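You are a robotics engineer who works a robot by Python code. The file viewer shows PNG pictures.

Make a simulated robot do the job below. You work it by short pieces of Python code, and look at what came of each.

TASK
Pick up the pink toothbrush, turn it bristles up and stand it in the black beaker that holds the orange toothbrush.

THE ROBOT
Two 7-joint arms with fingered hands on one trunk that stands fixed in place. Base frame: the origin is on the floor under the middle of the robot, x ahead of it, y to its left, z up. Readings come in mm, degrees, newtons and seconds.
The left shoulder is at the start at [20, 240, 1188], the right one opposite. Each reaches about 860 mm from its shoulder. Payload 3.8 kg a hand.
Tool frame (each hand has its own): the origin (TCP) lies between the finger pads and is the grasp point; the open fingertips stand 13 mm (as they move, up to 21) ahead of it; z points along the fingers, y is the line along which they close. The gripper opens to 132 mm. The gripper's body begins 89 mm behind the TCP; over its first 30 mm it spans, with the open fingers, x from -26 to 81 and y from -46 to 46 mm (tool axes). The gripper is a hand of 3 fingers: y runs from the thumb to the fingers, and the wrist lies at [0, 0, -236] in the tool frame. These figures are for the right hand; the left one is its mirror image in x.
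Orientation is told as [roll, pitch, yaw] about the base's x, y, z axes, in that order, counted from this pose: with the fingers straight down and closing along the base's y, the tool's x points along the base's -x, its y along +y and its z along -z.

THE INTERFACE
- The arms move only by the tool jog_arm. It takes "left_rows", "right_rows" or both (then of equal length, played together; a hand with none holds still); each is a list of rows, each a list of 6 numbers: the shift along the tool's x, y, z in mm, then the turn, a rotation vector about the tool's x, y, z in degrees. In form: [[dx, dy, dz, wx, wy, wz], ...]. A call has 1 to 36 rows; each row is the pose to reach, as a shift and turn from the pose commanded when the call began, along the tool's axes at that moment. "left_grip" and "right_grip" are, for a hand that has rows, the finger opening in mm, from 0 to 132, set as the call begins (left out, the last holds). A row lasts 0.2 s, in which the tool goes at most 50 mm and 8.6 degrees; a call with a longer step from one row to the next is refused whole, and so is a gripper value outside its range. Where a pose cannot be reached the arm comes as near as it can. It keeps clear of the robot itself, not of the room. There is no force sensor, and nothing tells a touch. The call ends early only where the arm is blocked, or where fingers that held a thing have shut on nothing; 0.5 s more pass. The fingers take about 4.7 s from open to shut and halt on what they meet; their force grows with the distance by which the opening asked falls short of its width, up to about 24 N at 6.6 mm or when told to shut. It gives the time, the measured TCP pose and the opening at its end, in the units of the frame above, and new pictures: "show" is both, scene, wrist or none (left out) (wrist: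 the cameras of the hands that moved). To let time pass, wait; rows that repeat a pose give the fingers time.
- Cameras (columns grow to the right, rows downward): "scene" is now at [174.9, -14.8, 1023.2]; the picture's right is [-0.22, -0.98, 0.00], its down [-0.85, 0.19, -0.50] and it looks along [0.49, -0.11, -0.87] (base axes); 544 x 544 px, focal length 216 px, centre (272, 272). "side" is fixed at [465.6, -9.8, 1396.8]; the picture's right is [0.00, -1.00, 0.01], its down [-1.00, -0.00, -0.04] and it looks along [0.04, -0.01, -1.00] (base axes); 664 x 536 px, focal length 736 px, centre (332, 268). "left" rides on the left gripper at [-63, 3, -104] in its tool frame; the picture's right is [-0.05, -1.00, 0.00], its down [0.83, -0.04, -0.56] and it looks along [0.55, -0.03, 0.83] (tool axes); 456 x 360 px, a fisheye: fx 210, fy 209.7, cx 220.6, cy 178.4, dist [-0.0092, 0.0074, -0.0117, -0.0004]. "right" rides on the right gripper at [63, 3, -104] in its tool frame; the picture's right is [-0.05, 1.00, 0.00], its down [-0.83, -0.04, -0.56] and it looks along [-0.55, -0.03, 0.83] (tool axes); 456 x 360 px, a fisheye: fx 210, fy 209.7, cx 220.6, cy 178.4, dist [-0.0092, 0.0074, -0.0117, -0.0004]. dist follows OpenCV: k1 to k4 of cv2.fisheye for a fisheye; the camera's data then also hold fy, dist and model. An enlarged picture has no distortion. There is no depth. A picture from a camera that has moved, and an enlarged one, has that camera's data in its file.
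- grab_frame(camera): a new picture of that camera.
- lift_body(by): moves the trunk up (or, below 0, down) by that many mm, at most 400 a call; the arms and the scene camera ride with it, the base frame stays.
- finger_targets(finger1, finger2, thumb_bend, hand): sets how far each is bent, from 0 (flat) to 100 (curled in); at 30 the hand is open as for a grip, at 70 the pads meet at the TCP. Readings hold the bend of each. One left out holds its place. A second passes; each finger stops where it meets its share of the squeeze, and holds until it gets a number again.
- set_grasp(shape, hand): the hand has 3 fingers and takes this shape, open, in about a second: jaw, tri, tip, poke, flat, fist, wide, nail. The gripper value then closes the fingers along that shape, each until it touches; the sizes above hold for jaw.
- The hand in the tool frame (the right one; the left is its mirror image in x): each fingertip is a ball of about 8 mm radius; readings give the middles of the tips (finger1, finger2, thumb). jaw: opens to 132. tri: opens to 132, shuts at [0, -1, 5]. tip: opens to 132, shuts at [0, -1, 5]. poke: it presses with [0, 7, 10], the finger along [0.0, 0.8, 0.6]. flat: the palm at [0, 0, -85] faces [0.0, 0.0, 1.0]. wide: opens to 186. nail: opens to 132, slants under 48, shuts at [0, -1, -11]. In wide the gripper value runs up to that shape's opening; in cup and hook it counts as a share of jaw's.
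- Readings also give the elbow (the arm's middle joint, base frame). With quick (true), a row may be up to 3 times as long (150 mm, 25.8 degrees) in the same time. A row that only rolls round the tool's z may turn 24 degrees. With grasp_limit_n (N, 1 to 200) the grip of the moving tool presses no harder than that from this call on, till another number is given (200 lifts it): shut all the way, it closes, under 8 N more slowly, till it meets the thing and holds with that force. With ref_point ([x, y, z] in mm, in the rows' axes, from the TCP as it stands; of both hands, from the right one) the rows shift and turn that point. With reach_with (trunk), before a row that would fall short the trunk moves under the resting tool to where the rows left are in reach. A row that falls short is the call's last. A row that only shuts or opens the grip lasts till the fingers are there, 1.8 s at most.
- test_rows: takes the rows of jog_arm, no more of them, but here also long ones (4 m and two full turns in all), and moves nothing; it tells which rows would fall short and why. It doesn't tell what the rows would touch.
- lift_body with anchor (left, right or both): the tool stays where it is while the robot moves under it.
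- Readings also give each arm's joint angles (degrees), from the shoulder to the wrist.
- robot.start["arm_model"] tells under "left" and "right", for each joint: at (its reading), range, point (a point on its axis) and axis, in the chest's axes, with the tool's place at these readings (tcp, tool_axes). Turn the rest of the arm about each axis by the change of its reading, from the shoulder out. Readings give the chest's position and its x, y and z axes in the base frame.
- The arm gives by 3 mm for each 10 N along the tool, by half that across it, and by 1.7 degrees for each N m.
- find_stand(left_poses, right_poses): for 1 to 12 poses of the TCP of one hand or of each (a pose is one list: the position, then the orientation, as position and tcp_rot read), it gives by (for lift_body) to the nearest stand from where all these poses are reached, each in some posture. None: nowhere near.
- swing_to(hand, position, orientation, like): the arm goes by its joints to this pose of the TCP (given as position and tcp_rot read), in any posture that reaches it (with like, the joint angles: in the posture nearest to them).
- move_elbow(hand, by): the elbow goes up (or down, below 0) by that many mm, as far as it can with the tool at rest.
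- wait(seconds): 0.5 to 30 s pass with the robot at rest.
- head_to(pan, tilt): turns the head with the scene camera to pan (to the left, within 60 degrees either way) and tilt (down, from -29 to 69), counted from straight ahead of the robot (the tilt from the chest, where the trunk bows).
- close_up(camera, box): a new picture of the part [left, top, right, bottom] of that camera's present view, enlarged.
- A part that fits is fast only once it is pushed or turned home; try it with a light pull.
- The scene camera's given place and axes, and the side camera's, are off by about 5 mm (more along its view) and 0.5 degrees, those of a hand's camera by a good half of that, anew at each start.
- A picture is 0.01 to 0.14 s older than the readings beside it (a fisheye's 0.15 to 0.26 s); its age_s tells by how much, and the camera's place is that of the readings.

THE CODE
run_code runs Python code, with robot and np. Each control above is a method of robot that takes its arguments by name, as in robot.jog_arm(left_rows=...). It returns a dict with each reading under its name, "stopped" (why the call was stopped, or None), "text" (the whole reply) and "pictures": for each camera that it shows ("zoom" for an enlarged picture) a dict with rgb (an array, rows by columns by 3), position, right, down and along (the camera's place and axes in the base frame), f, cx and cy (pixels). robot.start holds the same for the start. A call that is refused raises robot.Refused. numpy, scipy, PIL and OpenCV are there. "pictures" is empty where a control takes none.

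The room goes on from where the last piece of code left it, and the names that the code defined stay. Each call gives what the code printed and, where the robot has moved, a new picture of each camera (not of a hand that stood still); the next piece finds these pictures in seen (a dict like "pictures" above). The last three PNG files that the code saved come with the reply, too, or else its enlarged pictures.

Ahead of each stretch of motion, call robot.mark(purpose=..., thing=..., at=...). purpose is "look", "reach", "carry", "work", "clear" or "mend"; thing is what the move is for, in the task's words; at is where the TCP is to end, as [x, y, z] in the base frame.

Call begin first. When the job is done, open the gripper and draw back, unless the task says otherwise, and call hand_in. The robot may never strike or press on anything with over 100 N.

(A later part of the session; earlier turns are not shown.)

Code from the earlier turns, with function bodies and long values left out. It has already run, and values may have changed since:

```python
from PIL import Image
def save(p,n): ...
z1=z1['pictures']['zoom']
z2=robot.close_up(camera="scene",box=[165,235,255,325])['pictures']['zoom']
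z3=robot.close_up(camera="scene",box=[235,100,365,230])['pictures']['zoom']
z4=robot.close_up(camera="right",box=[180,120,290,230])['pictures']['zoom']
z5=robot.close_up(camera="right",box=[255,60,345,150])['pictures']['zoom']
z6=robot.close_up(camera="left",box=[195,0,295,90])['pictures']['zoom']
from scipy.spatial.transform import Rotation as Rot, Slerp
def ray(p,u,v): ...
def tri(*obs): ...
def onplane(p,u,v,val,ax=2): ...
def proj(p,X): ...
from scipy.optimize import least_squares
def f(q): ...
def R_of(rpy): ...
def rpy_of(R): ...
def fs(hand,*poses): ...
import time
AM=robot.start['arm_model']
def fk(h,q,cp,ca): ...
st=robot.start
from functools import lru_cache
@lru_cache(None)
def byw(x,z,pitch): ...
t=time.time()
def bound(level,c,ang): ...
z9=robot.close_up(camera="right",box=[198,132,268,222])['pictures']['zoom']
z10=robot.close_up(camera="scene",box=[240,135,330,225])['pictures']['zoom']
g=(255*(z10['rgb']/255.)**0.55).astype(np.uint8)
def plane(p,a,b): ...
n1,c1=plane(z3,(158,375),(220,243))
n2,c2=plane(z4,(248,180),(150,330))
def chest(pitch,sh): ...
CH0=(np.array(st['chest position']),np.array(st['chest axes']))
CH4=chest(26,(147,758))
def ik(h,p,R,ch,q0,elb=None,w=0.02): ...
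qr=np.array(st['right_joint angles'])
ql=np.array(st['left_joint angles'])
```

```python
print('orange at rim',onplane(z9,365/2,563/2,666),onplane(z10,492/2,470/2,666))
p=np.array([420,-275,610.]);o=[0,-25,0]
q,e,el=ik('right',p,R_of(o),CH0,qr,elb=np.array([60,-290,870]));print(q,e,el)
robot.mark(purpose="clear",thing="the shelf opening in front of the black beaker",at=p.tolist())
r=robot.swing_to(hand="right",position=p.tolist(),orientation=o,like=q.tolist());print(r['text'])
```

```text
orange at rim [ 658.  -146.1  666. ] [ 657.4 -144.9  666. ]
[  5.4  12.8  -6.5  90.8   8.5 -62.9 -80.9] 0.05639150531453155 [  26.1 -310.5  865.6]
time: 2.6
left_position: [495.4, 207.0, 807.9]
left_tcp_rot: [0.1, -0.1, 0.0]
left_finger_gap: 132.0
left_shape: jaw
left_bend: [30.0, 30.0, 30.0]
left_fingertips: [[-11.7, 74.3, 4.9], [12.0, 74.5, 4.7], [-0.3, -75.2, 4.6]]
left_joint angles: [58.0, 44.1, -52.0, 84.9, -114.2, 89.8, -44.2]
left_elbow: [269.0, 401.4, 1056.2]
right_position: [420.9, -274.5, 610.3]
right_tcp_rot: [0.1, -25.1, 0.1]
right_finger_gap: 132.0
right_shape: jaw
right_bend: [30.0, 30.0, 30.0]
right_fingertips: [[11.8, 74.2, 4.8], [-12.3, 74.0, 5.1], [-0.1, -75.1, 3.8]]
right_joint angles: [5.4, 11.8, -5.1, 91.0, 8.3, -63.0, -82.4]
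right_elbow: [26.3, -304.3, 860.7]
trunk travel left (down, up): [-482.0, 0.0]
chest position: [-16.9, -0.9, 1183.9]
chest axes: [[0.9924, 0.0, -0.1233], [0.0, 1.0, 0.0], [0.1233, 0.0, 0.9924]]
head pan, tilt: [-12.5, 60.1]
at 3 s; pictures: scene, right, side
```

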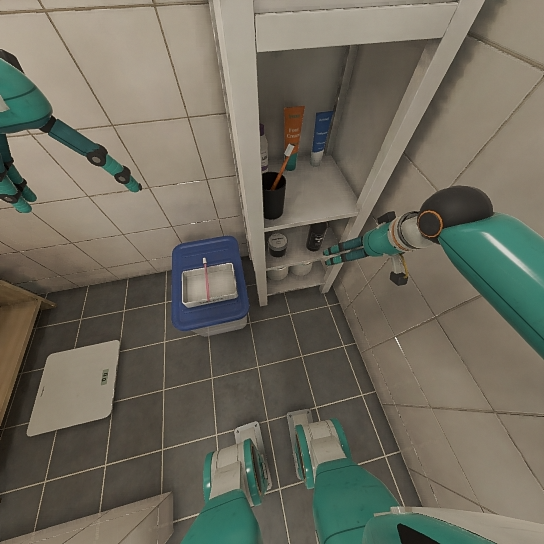

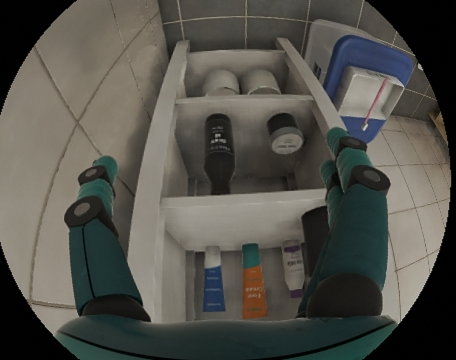

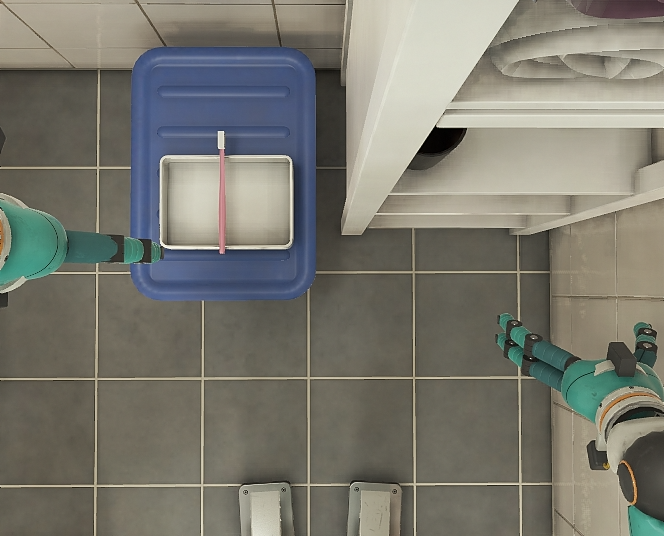

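```python
zr1=robot.close_up(camera="right",box=[335,60,415,140])['pictures']['zoom']
robot.mark(purpose="reach",thing="pink toothbrush",at=[495,207,408])
r=robot.lift_body(by=-400);print(r['text'])
save(zr1,'zr1.png')
```

```text
time: 7.2
left_position: [493.0, 208.2, 530.6]
left_tcp_rot: [-0.3, 0.7, -0.1]
left_finger_gap: 132.0
left_shape: jaw
left_bend: [30.0, 30.0, 30.0]
left_fingertips: [[-11.7, 74.3, 4.9], [12.0, 74.5, 4.7], [-0.3, -75.2, 4.6]]
left_joint angles: [74.9, 60.4, -46.2, 108.4, -114.5, 91.5, -31.5]
left_elbow: [317.2, 446.7, 770.7]
right_position: [416.5, -273.4, 335.7]
right_tcp_rot: [-0.1, -24.4, 0.0]
right_finger_gap: 132.0
right_shape: jaw
right_bend: [30.0, 30.0, 30.0]
right_fingertips: [[11.8, 74.2, 4.8], [-12.3, 74.0, 5.1], [-0.1, -75.1, 3.8]]
right_joint angles: [20.5, 27.6, -11.4, 105.6, 8.6, -60.5, -63.5]
right_elbow: [46.1, -376.2, 613.9]
trunk travel left (down, up): [-215.0, 267.0]
chest position: [71.4, 0.7, 919.9]
chest axes: [[0.7951, -0.0005, -0.6065], [0.0, 1.0, -0.0008], [0.6065, 0.0006, 0.7951]]
head pan, tilt: [-0.1, 57.3]
stopped: the arm was blocked; the commanded pose is now the measured one
at 7 s; pictures: scene, right, left, side, zr1.png
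```

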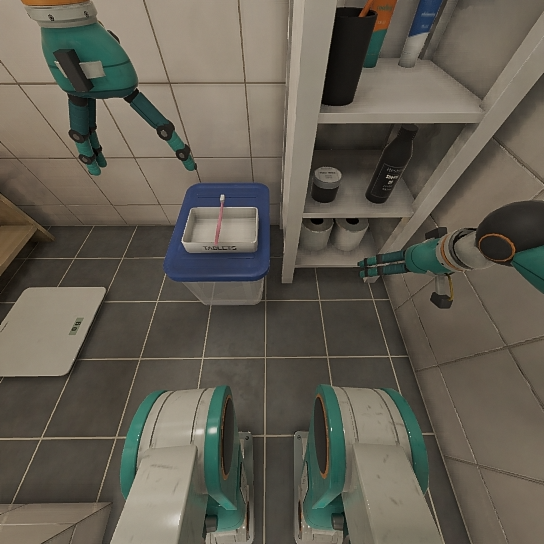

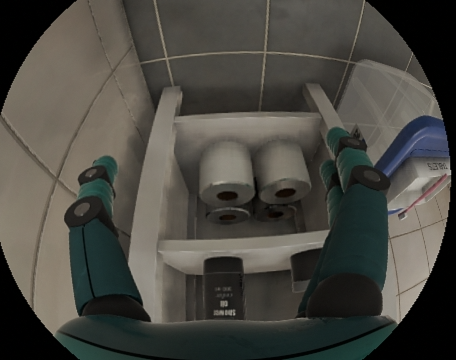

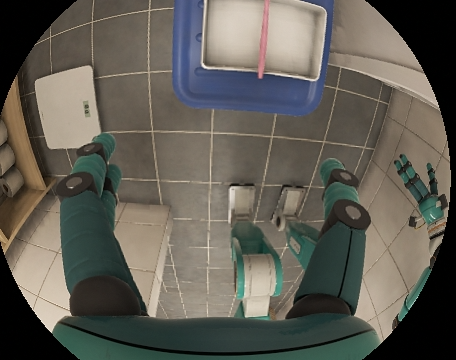

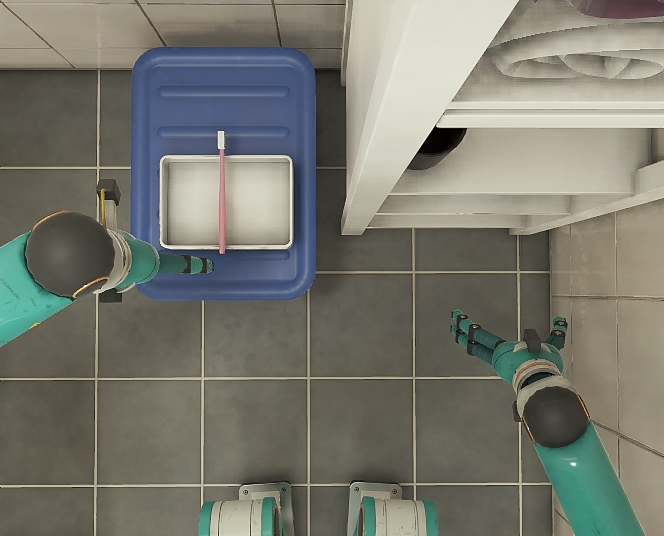

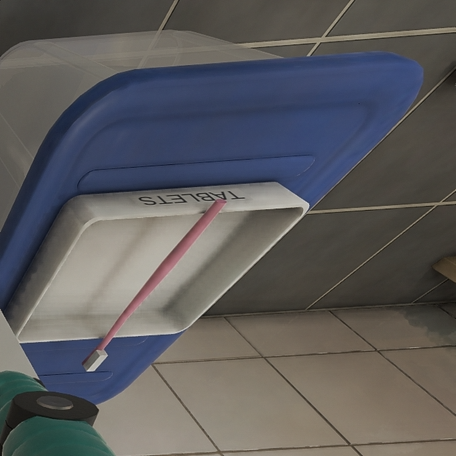

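```python
cur=r
CH=(np.array(r['chest position']),np.array(r['chest axes']))
def swivel(h,q,ch):
    pts=fk(h,q,*ch)[2];s,e,w=pts[1],pts[3],pts[5];u=(w-s)/np.linalg.norm(w-s);v=e-s-(e-s)@u*u
    dn=np.array([0,0,-1.]);dn-=dn@u*u;dn/=np.linalg.norm(dn);out=np.cross(u,dn)*(1 if h=='left' else -1)
    return np.degrees(np.arctan2(v@out,v@dn)),np.linalg.norm(v),np.linalg.norm(w-s),s
for h,q0,p0,o in(('left',ql,[495,207,808],[0,0,0]),('right',np.array([5.4,11.8,-5.1,91,8.3,-63,-82.4]),[421,-274.5,610],[0,-25,0])):
    q=q0.copy();print(h,swivel(h,q,CH0))
    for s in np.linspace(0,1,15)[1:]:
        ch=chest(7+30.3*s,(20+86*s,1188-283*s))
        q,e,el=ik(h,np.array(p0)-[0,0,275*s],R_of(o),ch,q)
    print(' min-norm',q,el,swivel(h,q,ch));print(' actual',r[h+'_joint angles'],r[h+'_elbow'],swivel(h,np.array(r[h+'_joint angles']),CH))
print(swivel('right',qr,CH0))
a=robot.close_up(camera="left",box=[340,140,456,340])['pictures']['zoom'];save(a,'a.png')
y1=robot.close_up(camera="scene",box=[175,180,265,270])['pictures']['zoom'];save(y1,'y1.png')
y2=robot.close_up(camera="right",box=[376,150,456,230])['pictures']['zoom'];save(y2,'y2.png')
S1=seen['scene']
```

```text
left (np.float64(72.33263095207495), np.float64(186.60865326164435), np.float64(498.3277910862249), array([  20.8,  239.2, 1188.8]))
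 min-norm [  71.2   57.4  -39.9  108.7 -117.9   95.9  -33.4] [309.4 440.9 752.6] (np.float64(68.91762233392465), np.float64(234.0508876214222), np.float64(409.9142194223984), array([110.1, 237.8, 907. ]))
 actual [74.9, 60.4, -46.2, 108.4, -114.5, 91.5, -31.5] [317.2, 446.7, 770.7] (np.float64(74.48798919368616), np.float64(233.53681744588812), np.float64(411.1053616624527), array([111.7, 239.2, 907. ]))
right (np.float64(17.333914467476056), np.float64(199.9722978902867), np.float64(477.1718812333386), array([   4.4, -243.7, 1181.7]))
 min-norm [ 19.7  14.1   0.3 105.3   6.6 -62.  -80.2] [  28.2 -313.5  595.5] (np.float64(20.022780210906447), np.float64(227.85401410093192), np.float64(423.88262329659256), array([  92.8, -243.5,  905. ]))
 actual [20.5, 27.6, -11.4, 105.6, 8.6, -60.5, -63.5] [46.1, -376.2, 613.9] (np.float64(37.98948138261141), np.float64(228.49341181347336), np.float64(422.495127735831), array([  93.7, -241.8,  904.6]))
(np.float64(70.14565460020988), np.float64(197.88959633105938), np.float64(480.6368190437041), array([  22.4, -240.2, 1191. ]))
at 7 s; pictures: a.png, y1.png, y2.png
```

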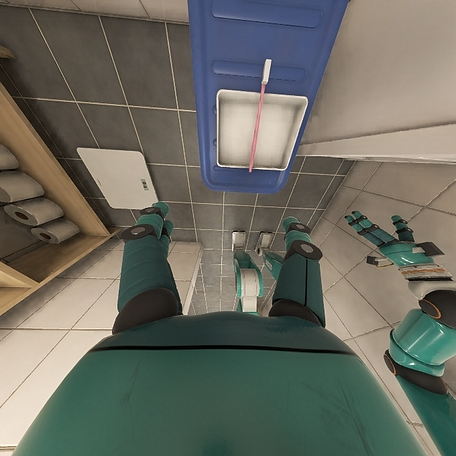

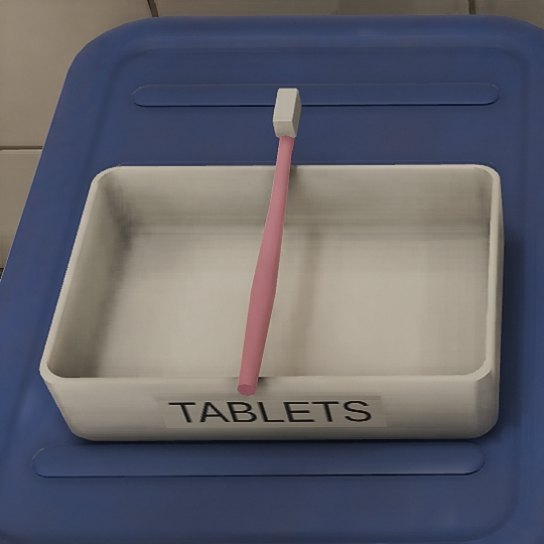

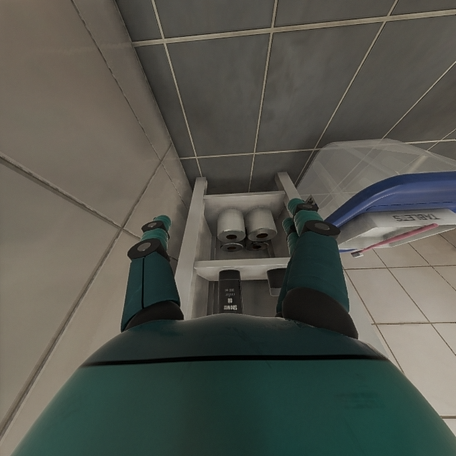

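```python
qn=np.array(cur['right_joint angles'])
p=np.array([488,-150,243.]);o=[0,-20,0]
q,e,el=ik('right',p,R_of(o),CH,qn,elb=np.array([130,-240,580]));print(q,e,el)
path=[fk('right',qn+(q-qn)*s,*CH) for s in np.linspace(0,1,11)]
ey=np.array([a[2][3][1] for a in path]);tx=np.array([a[0][0] for a in path]);print(ey,tx)
assert np.all(np.diff(ey)>0) and tx.max()<510
robot.mark(purpose="mend",thing="right elbow clear of the wall",at=p.tolist())
cur=robot.swing_to(hand="right",position=p.tolist(),orientation=o,like=q.tolist());print(cur['text'])
```

```text
[ 41.6   5.4  -8.4  69.9  -5.5 -53.7 -67.5] 0.030271959415278167 [ 146.7 -237.8  583.1]
[-377.3 -364.4 -351.3 -337.9 -324.1 -310.2 -296.  -281.7 -267.2 -252.5
 -237.8] [416.4 427.2 437.1 446.3 454.7 462.3 469.1 475.2 480.3 484.6 488. ]
time: 8.9
left_position: [493.0, 207.9, 530.5]
left_tcp_rot: [-0.2, 0.7, -0.1]
left_finger_gap: 132.0
left_shape: jaw
left_bend: [30.0, 30.0, 30.0]
left_fingertips: [[-11.7, 74.3, 4.9], [12.0, 74.5, 4.7], [-0.3, -75.2, 4.6]]
left_joint angles: [74.9, 60.3, -46.3, 108.3, -114.5, 91.5, -31.5]
left_elbow: [317.2, 446.7, 770.7]
right_position: [487.4, -149.5, 242.4]
right_tcp_rot: [0.1, -20.0, -0.2]
right_finger_gap: 132.0
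right_shape: jaw
right_bend: [30.0, 30.0, 30.0]
right_fingertips: [[11.8, 74.2, 4.8], [-12.3, 74.0, 5.1], [-0.1, -75.1, 3.8]]
right_joint angles: [41.9, 6.1, -9.7, 69.2, -5.2, -53.4, -65.9]
right_elbow: [148.9, -239.5, 587.1]
trunk travel left (down, up): [-215.0, 267.0]
chest position: [71.5, 0.5, 920.7]
chest axes: [[0.7954, 0.0, -0.6061], [0.0, 1.0, 0.0], [0.6061, 0.0, 0.7954]]
head pan, tilt: [0.1, 57.3]
at 9 s; pictures: scene, right, side
```

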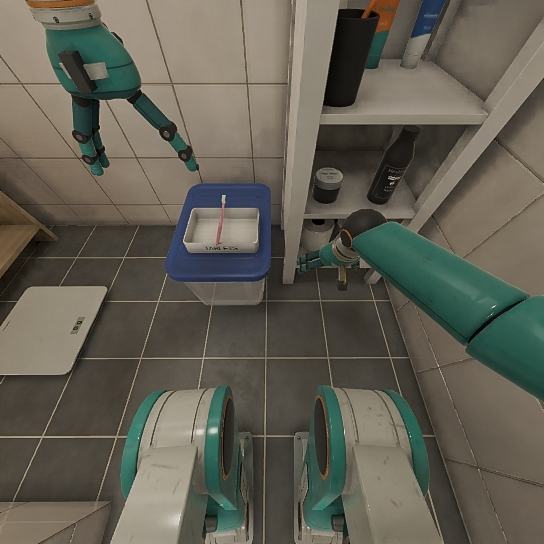

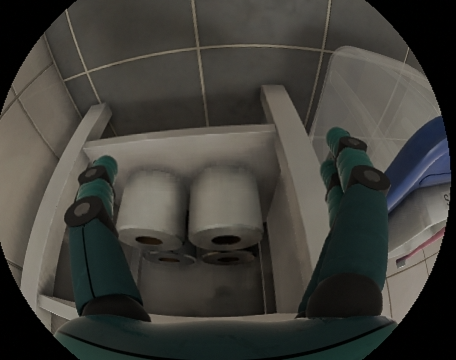

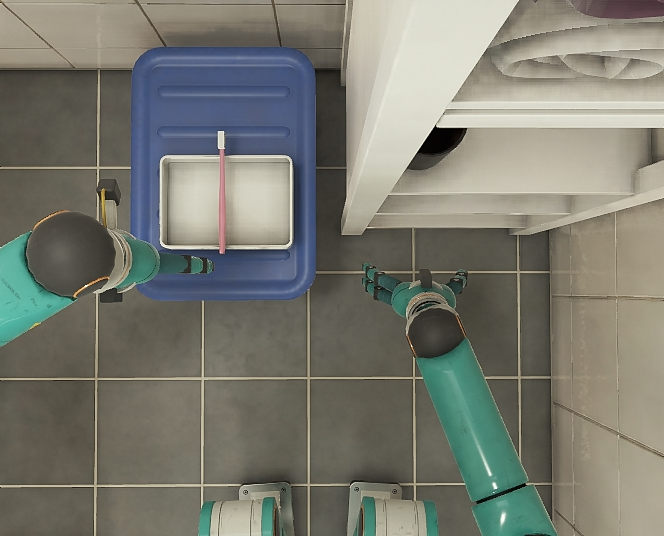

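```python
robot.mark(purpose="reach",thing="pink toothbrush",at=[493,208,398])
cur=robot.lift_body(by=-133);print(cur['text'])
```

```text
time: 11.1
left_position: [494.0, 207.1, 399.5]
left_tcp_rot: [-0.2, 0.4, 0.0]
left_finger_gap: 132.0
left_shape: jaw
left_bend: [30.0, 30.0, 30.0]
left_fingertips: [[-11.7, 74.3, 4.9], [12.0, 74.5, 4.7], [-0.3, -75.2, 4.6]]
left_joint angles: [78.5, 66.0, -43.1, 118.6, -114.1, 93.4, -25.7]
left_elbow: [343.9, 463.3, 630.2]
right_position: [489.0, -149.5, 110.6]
right_tcp_rot: [0.0, -20.0, -0.2]
right_finger_gap: 132.0
right_shape: jaw
right_bend: [30.0, 30.0, 30.0]
right_fingertips: [[11.8, 74.2, 4.8], [-12.3, 74.0, 5.1], [-0.1, -75.1, 3.8]]
right_joint angles: [44.5, 16.9, -21.5, 81.1, -1.9, -58.1, -53.2]
right_elbow: [165.3, -290.4, 439.0]
trunk travel left (down, up): [-82.0, 400.0]
chest position: [112.4, 0.1, 778.5]
chest axes: [[0.7, 0.0, -0.7141], [0.0, 1.0, 0.0], [0.7141, 0.0, 0.7]]
head pan, tilt: [0.1, 57.3]
at 11 s; pictures: scene, right, left, side
```

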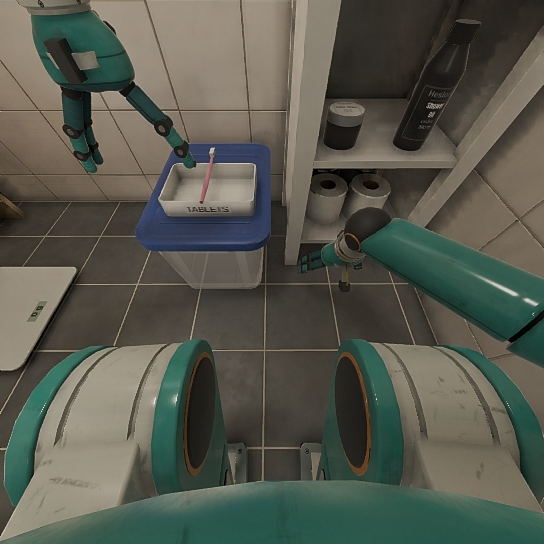

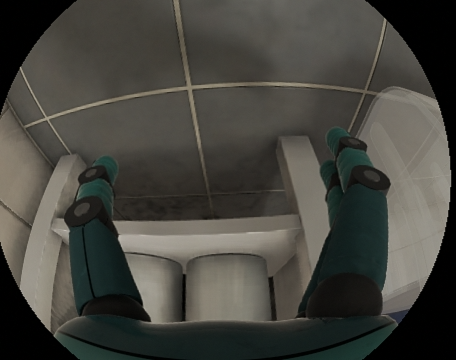

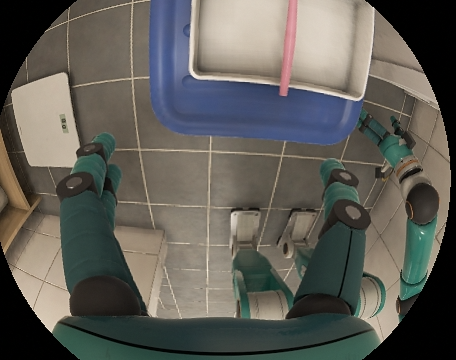

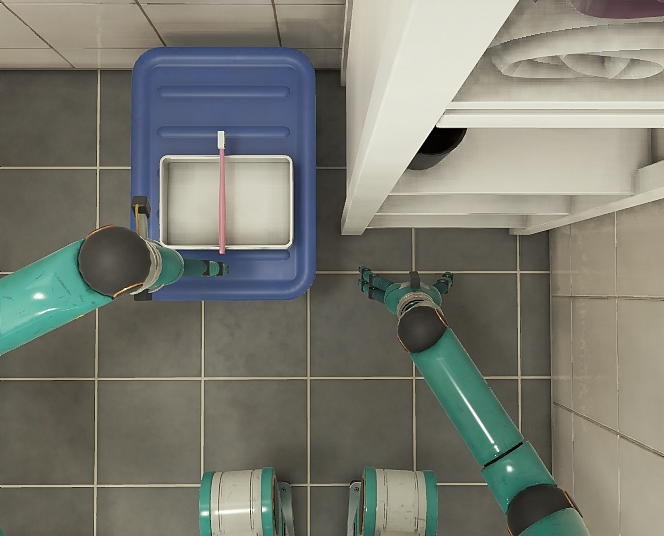

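```python
L1=seen['left']
l1=robot.close_up(camera="left",box=[235,10,335,110])['pictures']['zoom'];save(l1,'l1.png')
def pose(c,h='left'): return np.array(c[h+'_position'],float),R_of(c[h+'_tcp_rot'])
def rows_from(p0,R0_,poses):
    return [[*map(float,R0_.T@(p-p0)),*map(float,Rot.from_matrix(R0_.T@R).as_rotvec(degrees=True))] for p,R in poses]
def line(p0,Ra,p1,Rb,n):
    sl=Slerp([0,1],Rot.from_matrix([Ra,Rb]));out=[]
    for i in range(1,n+1):
        t=i/n;s=0.5-0.5*np.cos(np.pi*t);out.append((p0+(np.array(p1)-p0)*s,sl(s).as_matrix()))
    return out
print(tri((z6,195,383),(L1,283,95),(zr1,224,201),(z5,219,172)))
p0,Ra=pose(cur);p1=np.array([638,146,330.])
rows=rows_from(p0,Ra,line(p0,Ra,p1,R_of([0,0,0]),13))
print(robot.test_rows(left_rows=rows)['text'])
robot.mark(purpose="reach",thing="pink toothbrush",at=p1.tolist())
cur=robot.jog_arm(left_rows=rows,left_grip=40);print(cur['text'])
l2=robot.close_up(camera="left",box=[130,20,320,260])['pictures']['zoom'];save(l2,'l2.png')
```

```text
(array([519.5, 144.4, 286. ]), array([1.5, 2.2, 2.1, 2.3]))
every row is in reach
left fingertips at the last pose, as now bent (base frame): [[649.0, 220.0, 322.0], [625.0, 220.0, 322.0], [638.0, 71.0, 323.0]]
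time: 14.1
left_position: [636.5, 146.3, 327.2]
left_tcp_rot: [-0.1, 0.3, 0.0]
left_finger_gap: 39.7
left_shape: jaw
left_bend: [58.0, 58.0, 58.0]
left_fingertips: [[-11.8, 27.6, 5.8], [11.6, 27.8, 4.7], [0.5, -29.3, 4.3]]
left_joint angles: [93.6, 43.3, -51.5, 74.0, -120.4, 85.9, -44.1]
left_elbow: [415.5, 340.5, 602.4]
right_position: [488.1, -149.7, 110.3]
right_tcp_rot: [0.1, -20.0, -0.2]
right_finger_gap: 132.0
right_shape: jaw
right_bend: [30.0, 30.0, 30.0]
right_fingertips: [[11.8, 74.2, 4.8], [-12.3, 74.0, 5.1], [-0.1, -75.1, 3.8]]
right_joint angles: [44.5, 16.9, -21.5, 80.9, -1.9, -58.0, -53.2]
right_elbow: [166.3, -291.1, 438.2]
left joints allow a turn about the tool's z of: [130.0, -240.0]
trunk travel left (down, up): [-82.0, 400.0]
chest position: [112.4, 0.1, 778.5]
chest axes: [[0.7, 0.0, -0.7141], [0.0, 1.0, 0.0], [0.7141, 0.0, 0.7]]
head pan, tilt: [0.1, 57.3]
at 14 s; pictures: scene, left, side, l1.png, l2.png
```

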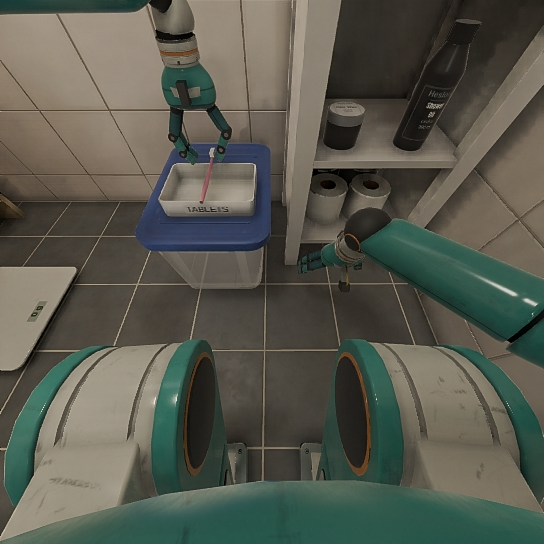

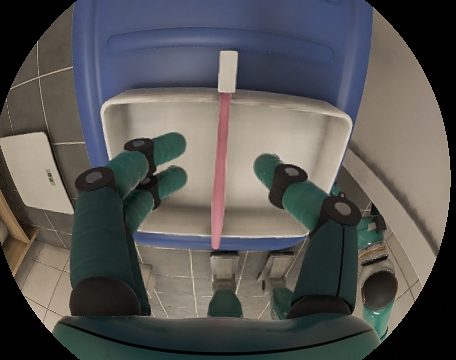

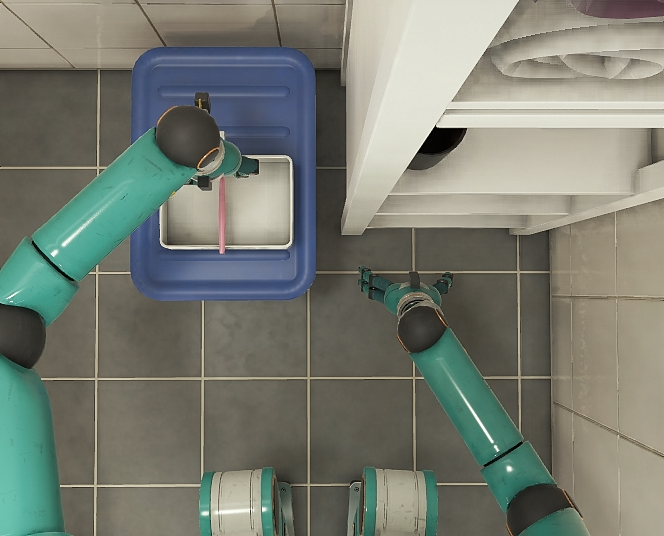

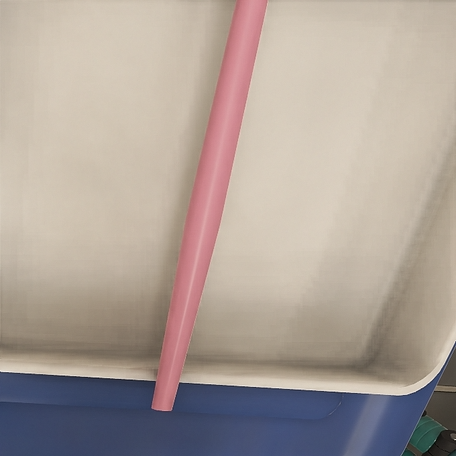

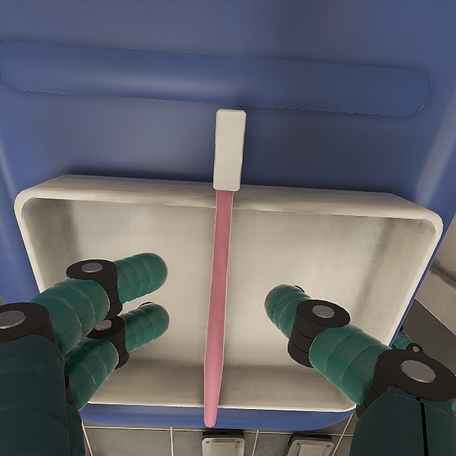

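```python
L2=seen['left']
def centre(p,rowsv):
    im=p['rgb'].astype(float);m=(im[...,0]-im[...,1])>35;out=[]
    for v in rowsv:
        u=np.where(m[v])[0]
        if len(u): out.append((u.mean()+.5,v+.5,len(u)))
    return np.array(out)
c1=centre(l1,range(5,400,30));c2=centre(l2,range(200,420,15))
def fitplane(p,c):
    D=np.array([ray(p,u,v)[1] for u,v,_ in c]);n=np.linalg.svd(D)[2][-1];return n,n@p['position']
n1,k1=fitplane(l1,c1);n2,k2=fitplane(l2,c2)
for x in(520,580,640,680): print(np.linalg.solve(np.array([n1,n2,[1,0,0]]),[k1,k2,x]))
print('tail',tri((l1,162,410),(l2,211,427)),tri((l1,162,410),(l2,211,427),(z6,195,383)))
print('head far top',tri((l2,231,110),(z6,225,101)),tri((l2,231,110),(z6,225,101),(zr1,92,371)))
print('tray near right',tri((L1,357,98),(L2,305,233)),'near left',tri((L1,191,74),(z6,96,362)))
print('tray far left',tri((l2,20,195),(z6,100,163)),'far right',tri((l2,439,213),(z6,341,179)))
for u,v,w in c2:
    X=onplane(l2,u,v,284);print(X,w*((X-l2['position'])@l2['along'])/l2['f'])
print('rim inner',onplane(l2,190,208,279),'rim outer',onplane(l2,190,199,279))
p0,Ra=pose(cur)
print(proj(l2,[p0+Ra@np.array(t) for t in cur['left_fingertips']]))
y3=robot.close_up(camera="scene",box=[150,80,280,210])['pictures']['zoom'];save(y3,'y3.png')
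print(proj(y3,[p0+Ra@np.array(t) for t in cur['left_fingertips']]),proj(y3,[[520,145,284],[680,146,284]]),y3['position'])
```

```text
[520.  147.  298.2]
[580.  146.8 297.6]
[640.  146.6 296.9]
[680.  146.5 296.4]
tail (array([522.5, 146.2, 297.6]), array([0.4, 0.4])) (array([522. , 146.1, 297.1]), array([0.6, 0.3, 0.4]))
head far top (array([703.9, 146. , 301.3]), array([0.4, 0.4])) (array([703.3, 146.4, 300.4]), array([0.7, 1.1, 1.7]))
tray near right (array([534.9,  47.8, 285.2]), array([0.2, 0.2])) near left (array([534.1, 239.7, 275.5]), array([1.9, 1.9]))
tray far left (array([667.9, 238. , 286.6]), array([0.2, 0.2])) far right (array([669.3,  43.3, 282.2]), array([0.2, 0.2]))
[670. 146. 284.] 7.858493468107603
[663.2 146.  284. ] 7.122750773184136
[656.1 146.1 284. ] 7.32210606913128
[648.5 146.1 284. ] 7.532943876118931
[640.5 146.1 284. ] 7.75628567011678
[632.  146.4 284. ] 8.526172848777986
[622.9 146.4 284. ] 8.794902392689709
[613.3 146.2 284. ] 9.648683869011343
[603.  146.2 284. ] 9.973257967269985
[592.  146.2 284. ] 10.320432127544239
[580.2 146.6 284. ] 11.32164719011374
[567.6 146.3 284. ] 12.397756066343423
[553.9 146.4 284. ] 11.52391248718183
[539.2 146.4 284. ] 10.579391119934742
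[523.2 146.4 284. ] 9.555254193321552
rim inner [664.6 162.3 279. ] rim outer [668.7 162.3 279. ]
[[152.8 275.5]
 [155.3 325.5]
 [289.7 310.5]]
[[188.1 308.3]
 [178.3 330.4]
 [290.5 317.9]] [[218.6 525.2]
 [264.8 342.4]] [163.5   0.1 584.6]
at 14 s; pictures: y3.png
```

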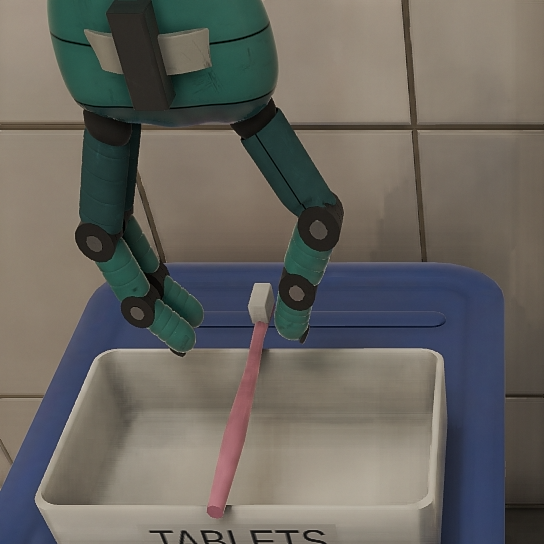

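```python
tips=[p0+Ra@np.array(t) for t in cur['left_fingertips']]
OBS={'tail':[('side',z1,305,480),('scene',z2,263,397),('right',z5,219,172),('left',z6,195,383),('right',zr1,223,202),('scene',y1,246,389),('left',l1,162,409),('left',l2,210,424),('scene',y3,215.5,511)],
'headtop':[('side',z1,301,71),('scene',z2,236,139),('right',z5,188,386),('left',z6,226,101),('right',zr1,92,371),('scene',y1,287,89),('left',l2,231,110),('scene',y3,262,283)],
'headnear':[('side',z1,302,126),('left',z6,220,149),('scene',y1,283,121),('left',l2,226,189),('scene',y3,258,307)],
'f1':[('scene',y3,188,312),('left',l2,150,272)],'f2':[('scene',y3,179,336),('left',l2,153,321)],'th':[('scene',y3,292,322),('left',l2,286,305)]}
KN={'f1':tips[0],'f2':tips[1],'th':tips[2]}
def corr(p,e):
    C=np.array([p['right'],p['down'],p['along']]).T;C2=C@Rot.from_rotvec(e[3:],degrees=True).as_matrix()
    q={k:v for k,v in p.items()};q.update(position=p['position']+C@e[:3],right=C2[:,0],down=C2[:,1],along=C2[:,2]);return q
def bundle(OBS,KN):
    cams=['side','scene','left','right'];sig={'side':[3,3,6,.35,.35,.35],'scene':[3,3,6,.35,.35,.35],'left':[1.7,1.7,3,.2,.2,.2],'right':[1.7,1.7,3,.2,.2,.2]}
    names=list(OBS);key=lambda c,p:(c,tuple(np.round(p['position'],0)),tuple(np.round(p['along'],2)))
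    views=sorted({key(c,p) for n in names for c,p,_,_ in OBS[n]})
    X0=[KN[n] if n in KN else tri(*[o[1:] for o in OBS[n]])[0] for n in names]
    nv=len(views)
    def f(x):
        E=x[:24].reshape(4,6);V=x[24:24+6*nv].reshape(nv,6);X=x[24+6*nv:].reshape(-1,3);res=[]
        for n,P in zip(names,X):
            for c,p,u,v in OBS[n]:
                res+=list((proj(corr(p,E[cams.index(c)]+V[views.index(key(c,p))]),P)[0]-[u,v])/1.5)
            if n in KN: res+=list((P-KN[n])/0.8)
        for i,c in enumerate(cams): res+=list(E[i]/sig[c])
        res+=list((V/[.6,.6,.6,.1,.1,.1]).ravel());return res
    s=least_squares(f,np.r_[np.zeros(24+6*nv),np.ravel(X0)])
    sd=np.sqrt(np.diag(np.linalg.inv(s.jac.T@s.jac)))[24+6*nv:].reshape(-1,3)
    for n,P,d in zip(names,s.x[24+6*nv:].reshape(-1,3),sd): print(n,P,d)
    print('cost',s.cost,np.abs(s.fun).max());E=dict(zip(cams,s.x[:24].reshape(4,6)));print(E);return E
E=bundle(OBS,KN)
```

```text
tail [521.1 144.5 294.5] [0.8 0.7 1. ]
headtop [702.3 145.5 308.6] [0.8 0.6 1. ]
headnear [677.6 145.  308.3] [0.8 0.7 0.9]
f1 [648.1 173.8 321.5] [0.6 0.6 0.6]
f2 [624.8 174.  322.1] [0.6 0.6 0.6]
th [636.3 117.1 322.7] [0.6 0.6 0.6]
cost 8.10114899389545 1.1583204011416863
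{'side': array([-0.2,  1. , -1. , -0.3, -0.1, -0.1]), 'scene': array([-0.8, -1.6,  1.4,  0.1,  0.1,  0.1]), 'left': array([ 0.9,  1.7,  0.5,  0.1,  0.1, -0.1]), 'right': array([ 0.9,  1.6,  0.7, -0.2,  0.1,  0.2])}
at 14 s; pictures: none, as the robot has not moved
```

```python
print(onplane(corr(l2,E['left']),190,208,289))
p0,Ra=pose(cur);p1=np.array([642,145.7,298.7])
robot.mark(purpose="reach",thing="pink toothbrush",at=p1.tolist())
cur=robot.jog_arm(left_rows=rows_from(p0,Ra,line(p0,Ra,p1,R_of([0,0,0]),4)),left_grip=26);print(cur['left_position'],cur['left_tcp_rot'],cur['stopped'])
if np.linalg.norm(np.array(cur['left_position'])-p1)<2 and not cur['stopped']:
    cur=robot.jog_arm(left_rows=[[0]*6],left_grip=0,grasp_limit_n=12)
print(cur['text'])
l3=robot.close_up(camera="left",box=[130,20,320,260])['pictures']['zoom'];save(l3,'l3.png')
y4=robot.close_up(camera="scene",box=[160,120,250,210])['pictures']['zoom'];save(y4,'y4.png')
```

```text
[665.6 160.5 289. ]
[644.5, 145.7, 298.2] [0.3, 0.0, -0.1] None
time: 15.3
left_position: [644.5, 145.7, 298.2]
left_tcp_rot: [0.3, 0.0, -0.1]
left_finger_gap: 25.1
left_shape: jaw
left_bend: [63.0, 63.0, 63.0]
left_fingertips: [[-12.3, 20.4, 4.9], [12.5, 19.6, 5.3], [-0.6, -20.1, 4.0]]
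left_joint angles: [93.2, 40.7, -53.0, 68.3, -122.1, 82.0, -46.2]
left_elbow: [413.9, 329.9, 591.0]
right_position: [488.1, -149.8, 110.3]
right_tcp_rot: [0.1, -20.0, -0.2]
right_finger_gap: 132.0
right_shape: jaw
right_bend: [30.0, 30.0, 30.0]
right_fingertips: [[11.8, 74.2, 4.8], [-12.3, 74.0, 5.1], [-0.1, -75.1, 3.8]]
right_joint angles: [44.5, 16.9, -21.5, 80.9, -1.9, -58.0, -53.2]
right_elbow: [166.3, -291.1, 438.2]
left joints allow a turn about the tool's z of: [130.0, -240.0]
trunk travel left (down, up): [-82.0, 400.0]
chest position: [112.4, 0.1, 778.5]
chest axes: [[0.7, 0.0, -0.7141], [0.0, 1.0, 0.0], [0.7141, 0.0, 0.7]]
head pan, tilt: [0.1, 57.3]
at 15 s; pictures: scene, left, side, l3.png, y4.png
```

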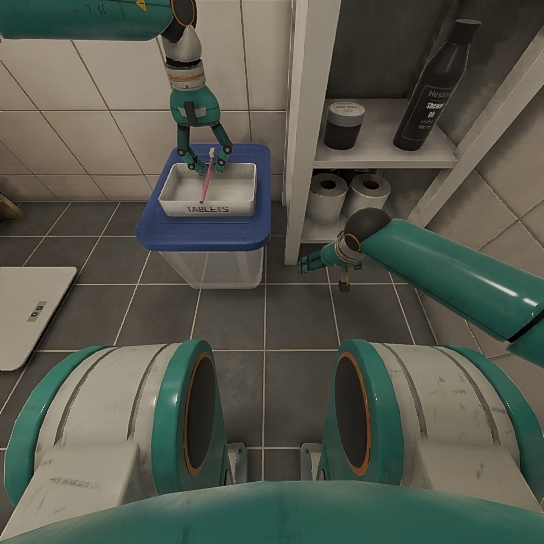

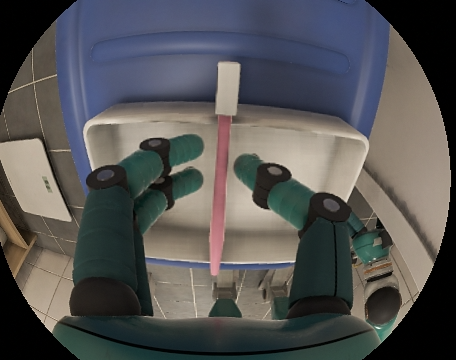

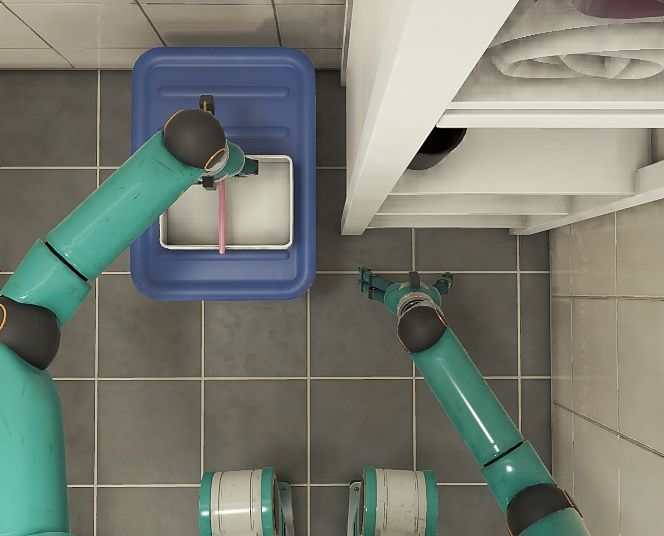

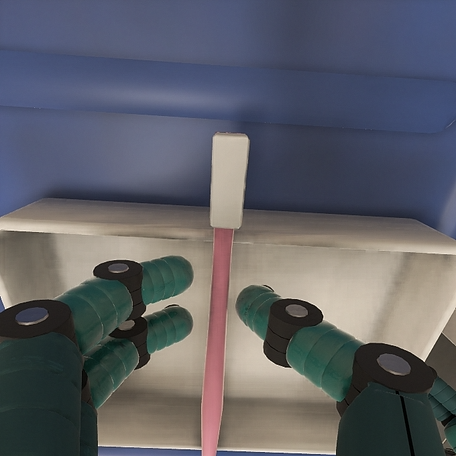

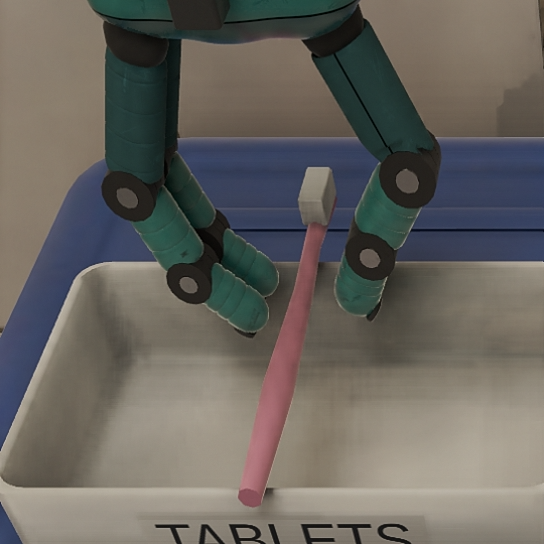

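```python
p0,Ra=pose(cur);tips=[p0+Ra@np.array(t) for t in cur['left_fingertips']]
OBS['tail']+=[('scene',y4,250.5,496)];OBS['headtop']+=[('scene',y4,319,168),('left',l3,231,135)];OBS['headnear']+=[('scene',y4,312,203),('left',l3,226,227)]
OBS['g1']=[('scene',y4,259,278),('left',l3,174,275)];OBS['g2']=[('scene',y4,248,313),('left',l3,175,323)];OBS['g3']=[('scene',y4,355,296),('left',l3,256,304)]
KN.update(g1=tips[0],g2=tips[1],g3=tips[2])
E=bundle(OBS,KN)
print(proj(corr(y4,E['scene']),[[644.5,145,294.5]]))
```

```text
tail [523.  144.3 295.5] [0.6 0.6 0.8]
headtop [704.7 145.3 309.1] [0.6 0.5 0.7]
headnear [679.8 144.8 308.7] [0.6 0.5 0.6]
f1 [649.1 174.  322. ] [0.6 0.5 0.6]
f2 [625.7 174.1 322.7] [0.6 0.5 0.6]
th [637.2 116.9 323.3] [0.6 0.5 0.6]
g1 [655.4 164.9 292.9] [0.5 0.5 0.5]
g2 [631.5 164.9 292.9] [0.6 0.5 0.5]
g3 [643.7 127.  292.7] [0.6 0.5 0.5]
cost 36.37265898846798 2.977899528729116
{'side': array([-0.1,  0.8, -2.5, -0.2, -0. , -0. ]), 'scene': array([-1.5, -3.1,  3.3,  0.2,  0.1,  0.1]), 'left': array([ 0.1,  1. , -2.7,  0.1,  0.1, -0. ]), 'right': array([ 0.9,  2.1,  1.3, -0.2,  0.1,  0.3])}
[[303.6 287.6]]
at 15 s; pictures: none, as the robot has not moved
```

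```python
robot.mark(purpose="reach",thing="pink toothbrush",at=[644.5,145.2,299.5])
cur=robot.jog_arm(left_rows=[[0,-.1*i,-.26*i,0,0,0] for i in range(1,6)],left_grip=0,grasp_limit_n=12)
print(cur['text'])
l4=robot.close_up(camera="left",box=[130,20,320,260])['pictures']['zoom'];save(l4,'l4.png')
y5=robot.close_up(camera="scene",box=[160,120,250,210])['pictures']['zoom'];save(y5,'y5.png')
```

```text
time: 17.5
left_position: [643.2, 143.9, 298.6]
left_tcp_rot: [0.4, -0.1, 0.0]
left_finger_gap: 7.0
left_shape: jaw
left_bend: [68.0, 68.0, 68.0]
left_fingertips: [[-11.9, 11.3, 5.4], [12.6, 10.8, 4.8], [-0.2, -11.1, 3.3]]
left_joint angles: [93.3, 40.7, -52.9, 68.5, -122.1, 82.1, -46.1]
left_elbow: [413.6, 329.8, 591.8]
right_position: [488.1, -149.8, 110.3]
right_tcp_rot: [0.1, -20.0, -0.2]
right_finger_gap: 132.0
right_shape: jaw
right_bend: [30.0, 30.0, 30.0]
right_fingertips: [[11.8, 74.2, 4.8], [-12.3, 74.0, 5.1], [-0.1, -75.1, 3.8]]
right_joint angles: [44.5, 16.9, -21.5, 80.9, -1.9, -58.0, -53.2]
right_elbow: [166.3, -291.1, 438.2]
left joints allow a turn about the tool's z of: [130.0, -240.0]
trunk travel left (down, up): [-82.0, 400.0]
chest position: [112.4, 0.1, 778.5]
chest axes: [[0.7, 0.0, -0.7141], [0.0, 1.0, 0.0], [0.7141, 0.0, 0.7]]
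head pan, tilt: [0.1, 57.3]
at 18 s; pictures: scene, left, side, l4.png, y5.png
```

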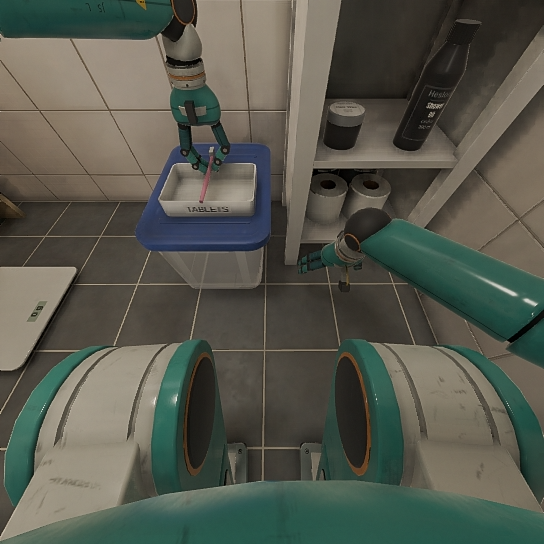

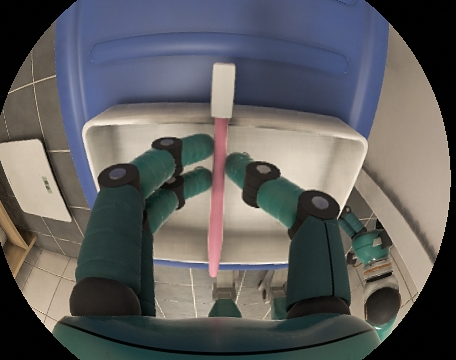

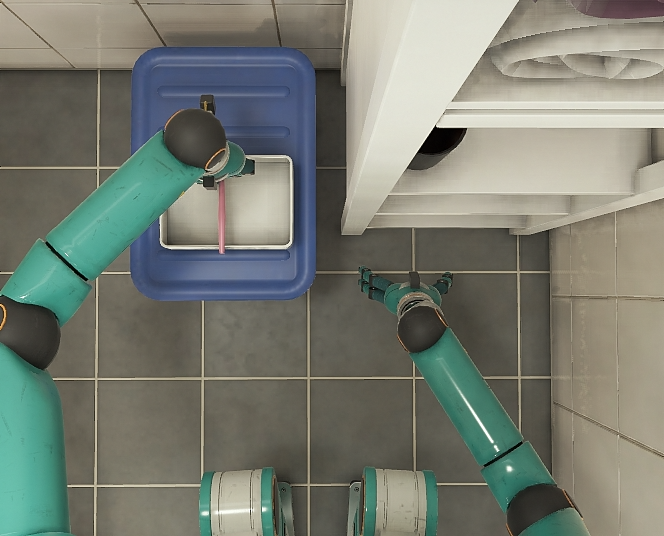

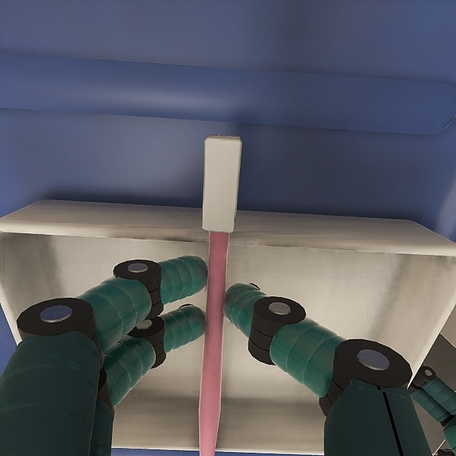

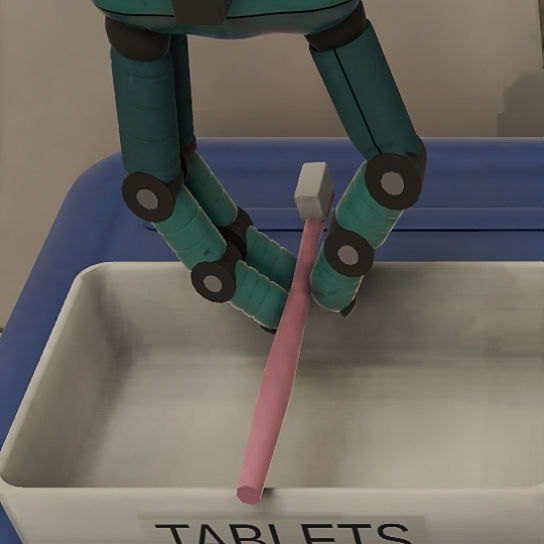

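```python
from scipy.interpolate import PchipInterpolator
CH=(np.array(cur['chest position']),np.array(cur['chest axes']))
print(seen['scene']['along'],seen['scene']['position'])
pg,Rg=pose(cur)
TAIL=np.array([120.5,0.5,2.]);HEAD=np.array([-62,0,-5.])
def Ryp(yaw,pitch): return R_of([0,pitch,yaw])
T=[0,0.1,0.22,0.42,0.62,0.82,1.0]
W=np.array([[*pg,0,0],[643,144,322,0,0],[630,143,392,0,-10],[560,115,545,6,-42],[505,20,690,16,-72],[500,-125,782,27,-87],[535,-175,800,31,-90]])
sp=PchipInterpolator(T,W);N=28
poses=[(w[:3],Ryp(w[3],w[4])) for w in sp(np.arange(1,N+1)/N)]
q=np.array(cur['left_joint angles']);prev=(pg,Rg)
for p,R in poses:
    q,e,el=ik('left',p,R,CH,q)
    print(p,'tail',p+R@TAIL,'q',q,round(e,1),'el',el,'step',round(np.linalg.norm(p-prev[0])),round(np.degrees(Rot.from_matrix(prev[1].T@R).magnitude()),1));prev=(p,R)
rows=rows_from(pg,Rg,poses)
print(robot.test_rows(left_rows=rows+rows_from(pg,Rg,[(np.array([621,-127,800]),Ryp(31,-90)),(np.array([621,-127,690]),Ryp(31,-90))]))['text'])
for p in([621,-127,800],[621,-127,690]):
    q,e,el=ik('left',np.array(p),Ryp(31,-90),CH,q);print(q,e,el)
```

```text
[ 0.5  0.  -0.8] [163.5   0.1 584.6]
[643.2 144.  303.8] tail [522.7 144.5 301.8] q [  93.4   41.   -52.6   69.  -121.7   82.5  -46. ] 0.0 el [414.9 329.5 594.3] step 5 0.4
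[643.1 144.  313. ] tail [522.6 144.5 311. ] q [  93.7   41.6  -52.3   70.4 -121.3   83.6  -45.4] 0.0 el [415.9 332.5 597.5] step 9 0.0
[642.9 144.  324.5] tail [522.4 144.5 322.4] q [  94.2   42.5  -51.9   72.2 -120.8   85.   -44.6] 0.0 el [417.1 336.2 601.6] step 12 0.1
[640.7 143.9 341.8] tail [520.3 144.4 335.9] q [  93.9   44.6  -51.3   77.5 -121.4   86.2  -41.9] 0.0 el [415.4 347.1 605.9] step 17 1.8
[636.4 143.5 364.2] tail [516.6 144.  351. ] q [  93.2   47.4  -50.5   85.3 -123.1   87.3  -37.8] 0.0 el [411.2 362.8 610.8] step 23 3.5
[630.9 143.1 388.2] tail [512.3 143.6 366.6] q [  92.5   50.2  -49.6   93.2 -125.2   88.4  -33.5] 0.0 el [406.7 377.5 616.3] step 25 4.0
[623.5 141.8 412.6] tail [506.9 141.9 382.2] q [  91.9   52.7  -48.7  101.  -127.6   89.9  -29. ] 0.0 el [402.4 390.  621.7] step 26 4.3
[612.1 138.6 439.3] tail [498.8 137.2 398.2] q [  91.2   54.8  -47.9  109.7 -131.4   92.1  -23.1] 0.0 el [398.  400.6 626. ] step 29 5.4
[598.2 133.8 467.4] tail [489.9 130.3 414.6] q [  91.    55.9  -47.6  118.4 -136.2   95.7  -16.8] 0.0 el [395.8 406.2 629. ] step 32 6.1
[583.4 127.8 496. ] tail [481.7 122.1 431.6] q [  91.6   55.9  -48.1  126.3 -141.5  100.9  -10.8] 0.0 el [397.7 404.9 630.8] step 33 6.5
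[569.3 120.7 524.3] tail [475.3 113.1 449.2] q [  93.2   54.4  -49.5  132.7 -147.   107.4   -5.9] 0.0 el [404.4 395.8 631.9] step 32 6.4
[557.3 113.  551.4] tail [471.5 104.  467.3] q [  95.9   51.9  -51.7  137.3 -151.9  114.5   -2.3] 0.0 el [415.  379.8 633.8] step 31 5.9
[545.2 101.7 578.9] tail [468.5  91.6 486.4] q [ 114.9   54.7  -71.4  140.9 -146.1  115.    16.8] 0.0 el [450.6 364.1 715. ] step 32 6.0
[532.6  86.4 606.7] tail [466.2  75.6 506.7] q [ 135.9   50.2  -90.8  142.4 -137.9  115.    36.3] 0.0 el [472.  316.  803.8] step 34 6.2
[521.   68.1 633.9] tail [465.2  57.3 527.6] q [ 151.    41.3 -101.5  141.5 -128.9  115.    51. ] 0.0 el [469.9 254.1 871.8] step 35 6.1
[511.7  48.1 659.5] tail [465.9  37.8 548.5] q [ 160.6   32.7 -105.6  138.6 -120.6  115.    59.8] 0.0 el [452.8 199.4 916.3] step 34 5.6
[505.9  27.4 682.5] tail [469.1  17.8 568.2] q [ 167.    25.9 -106.8  134.3 -114.3  115.    63.6] 0.0 el [431.5 158.9 943.8] step 32 4.9
[504.    5.4 703. ] tail [474.5  -3.3 586.5] q [ 170.    22.2 -106.1  129.  -111.4  115.    62.3] 6.7 el [418.  137.4 955.2] step 30 4.1
[502.6 -22.  723.6] tail [480.1 -29.4 605.4] q [ 170.    20.5 -103.7  122.6 -111.9  115.    57.4] 24.8 el [415.  127.4 953.9] step 34 4.1
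[501.5 -52.  743.1] tail [485.4 -57.9 623.8] q [ 170.    17.7 -101.7  115.4 -113.1  115.    52.4] 40.9 el [410.3 112.3 950.9] step 36 3.9
[500.7 -81.5 760.2] tail [489.9 -85.7 640.3] q [ 170.    14.  -100.5  107.6 -114.9  115.    47.6] 53.9 el [403.9  93.5 946. ] step 34 3.4
[ 500.2 -107.1  773.7] tail [ 493.6 -109.7  653.4] q [ 170.    10.  -100.    99.8 -116.8  115.    43.2] 62.9 el [395.7  73.2 939.4] step 29 2.8
[ 500.  -125.6  782.2] tail [ 496.  -127.   661.8] q [ 170.     6.2 -100.2   92.9 -118.2  115.    40. ] 67.6 el [387.2  54.9 932.2] step 20 1.9
[ 502.  -139.4  787.8] tail [ 499.8 -140.1  667.3] q [ 170.     2.3 -101.    85.9 -119.2  115.    37.1] 68.6 el [377.7  37.1 923.9] step 15 1.4
[ 507.3 -152.1  792.7] tail [ 506.6 -151.9  672.1] q [ 170.    -3.1 -103.2   76.  -119.9  115.    33.4] 65.8 el [363.2  13.9 911. ] step 15 1.3
[ 515.1 -162.7  796.5] tail [ 515.5 -161.9  676. ] q [ 170.   -23.  -117.8   39.8 -112.1  115.    20.5] 57.1 el [298.2 -52.9 853. ] step 14 1.1
[ 524.6 -170.6  799.1] tail [ 525.8 -169.3  678.6] q [ 170.   -23.  -117.3   38.9 -113.3  115.    19.3] 45.8 el [298.  -52.9 853.1] step 13 0.8
[ 535. -175.  800.] tail [ 536.5 -173.5  679.5] q [ 170.   -20.6 -115.1   42.4 -115.6  115.    20.2] 36.2 el [306.5 -46.7 860.7] step 11 0.4
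left hand would fall short: row 18, 19, 20, 21, 22, 23, 24, 25, 26, 27, 28, 29 (row 18: joint 1, 6 at its end (1 is at the shoulder); short by 11.0 mm and 2.0 degrees; another posture of the arm reaches the last pose; with reach_with the robot looks for a place from which the rows are in reach)
left fingertips at the last pose, as now bent (base frame): [[620.0, -112.0, 704.0], [620.0, -112.0, 680.0], [631.0, -132.0, 692.0]]
[ 170.    -0.9 -113.1   68.2 -120.9  112.9   28.8] 0.009777579247886324 [373.   24.6 912.6]
[ 158.3   -6.8 -118.6   65.3 -123.6  113.3   37.7] 0.002252400760702003 [384.8   6.9 841.7]
at 18 s; pictures: scene, side
```

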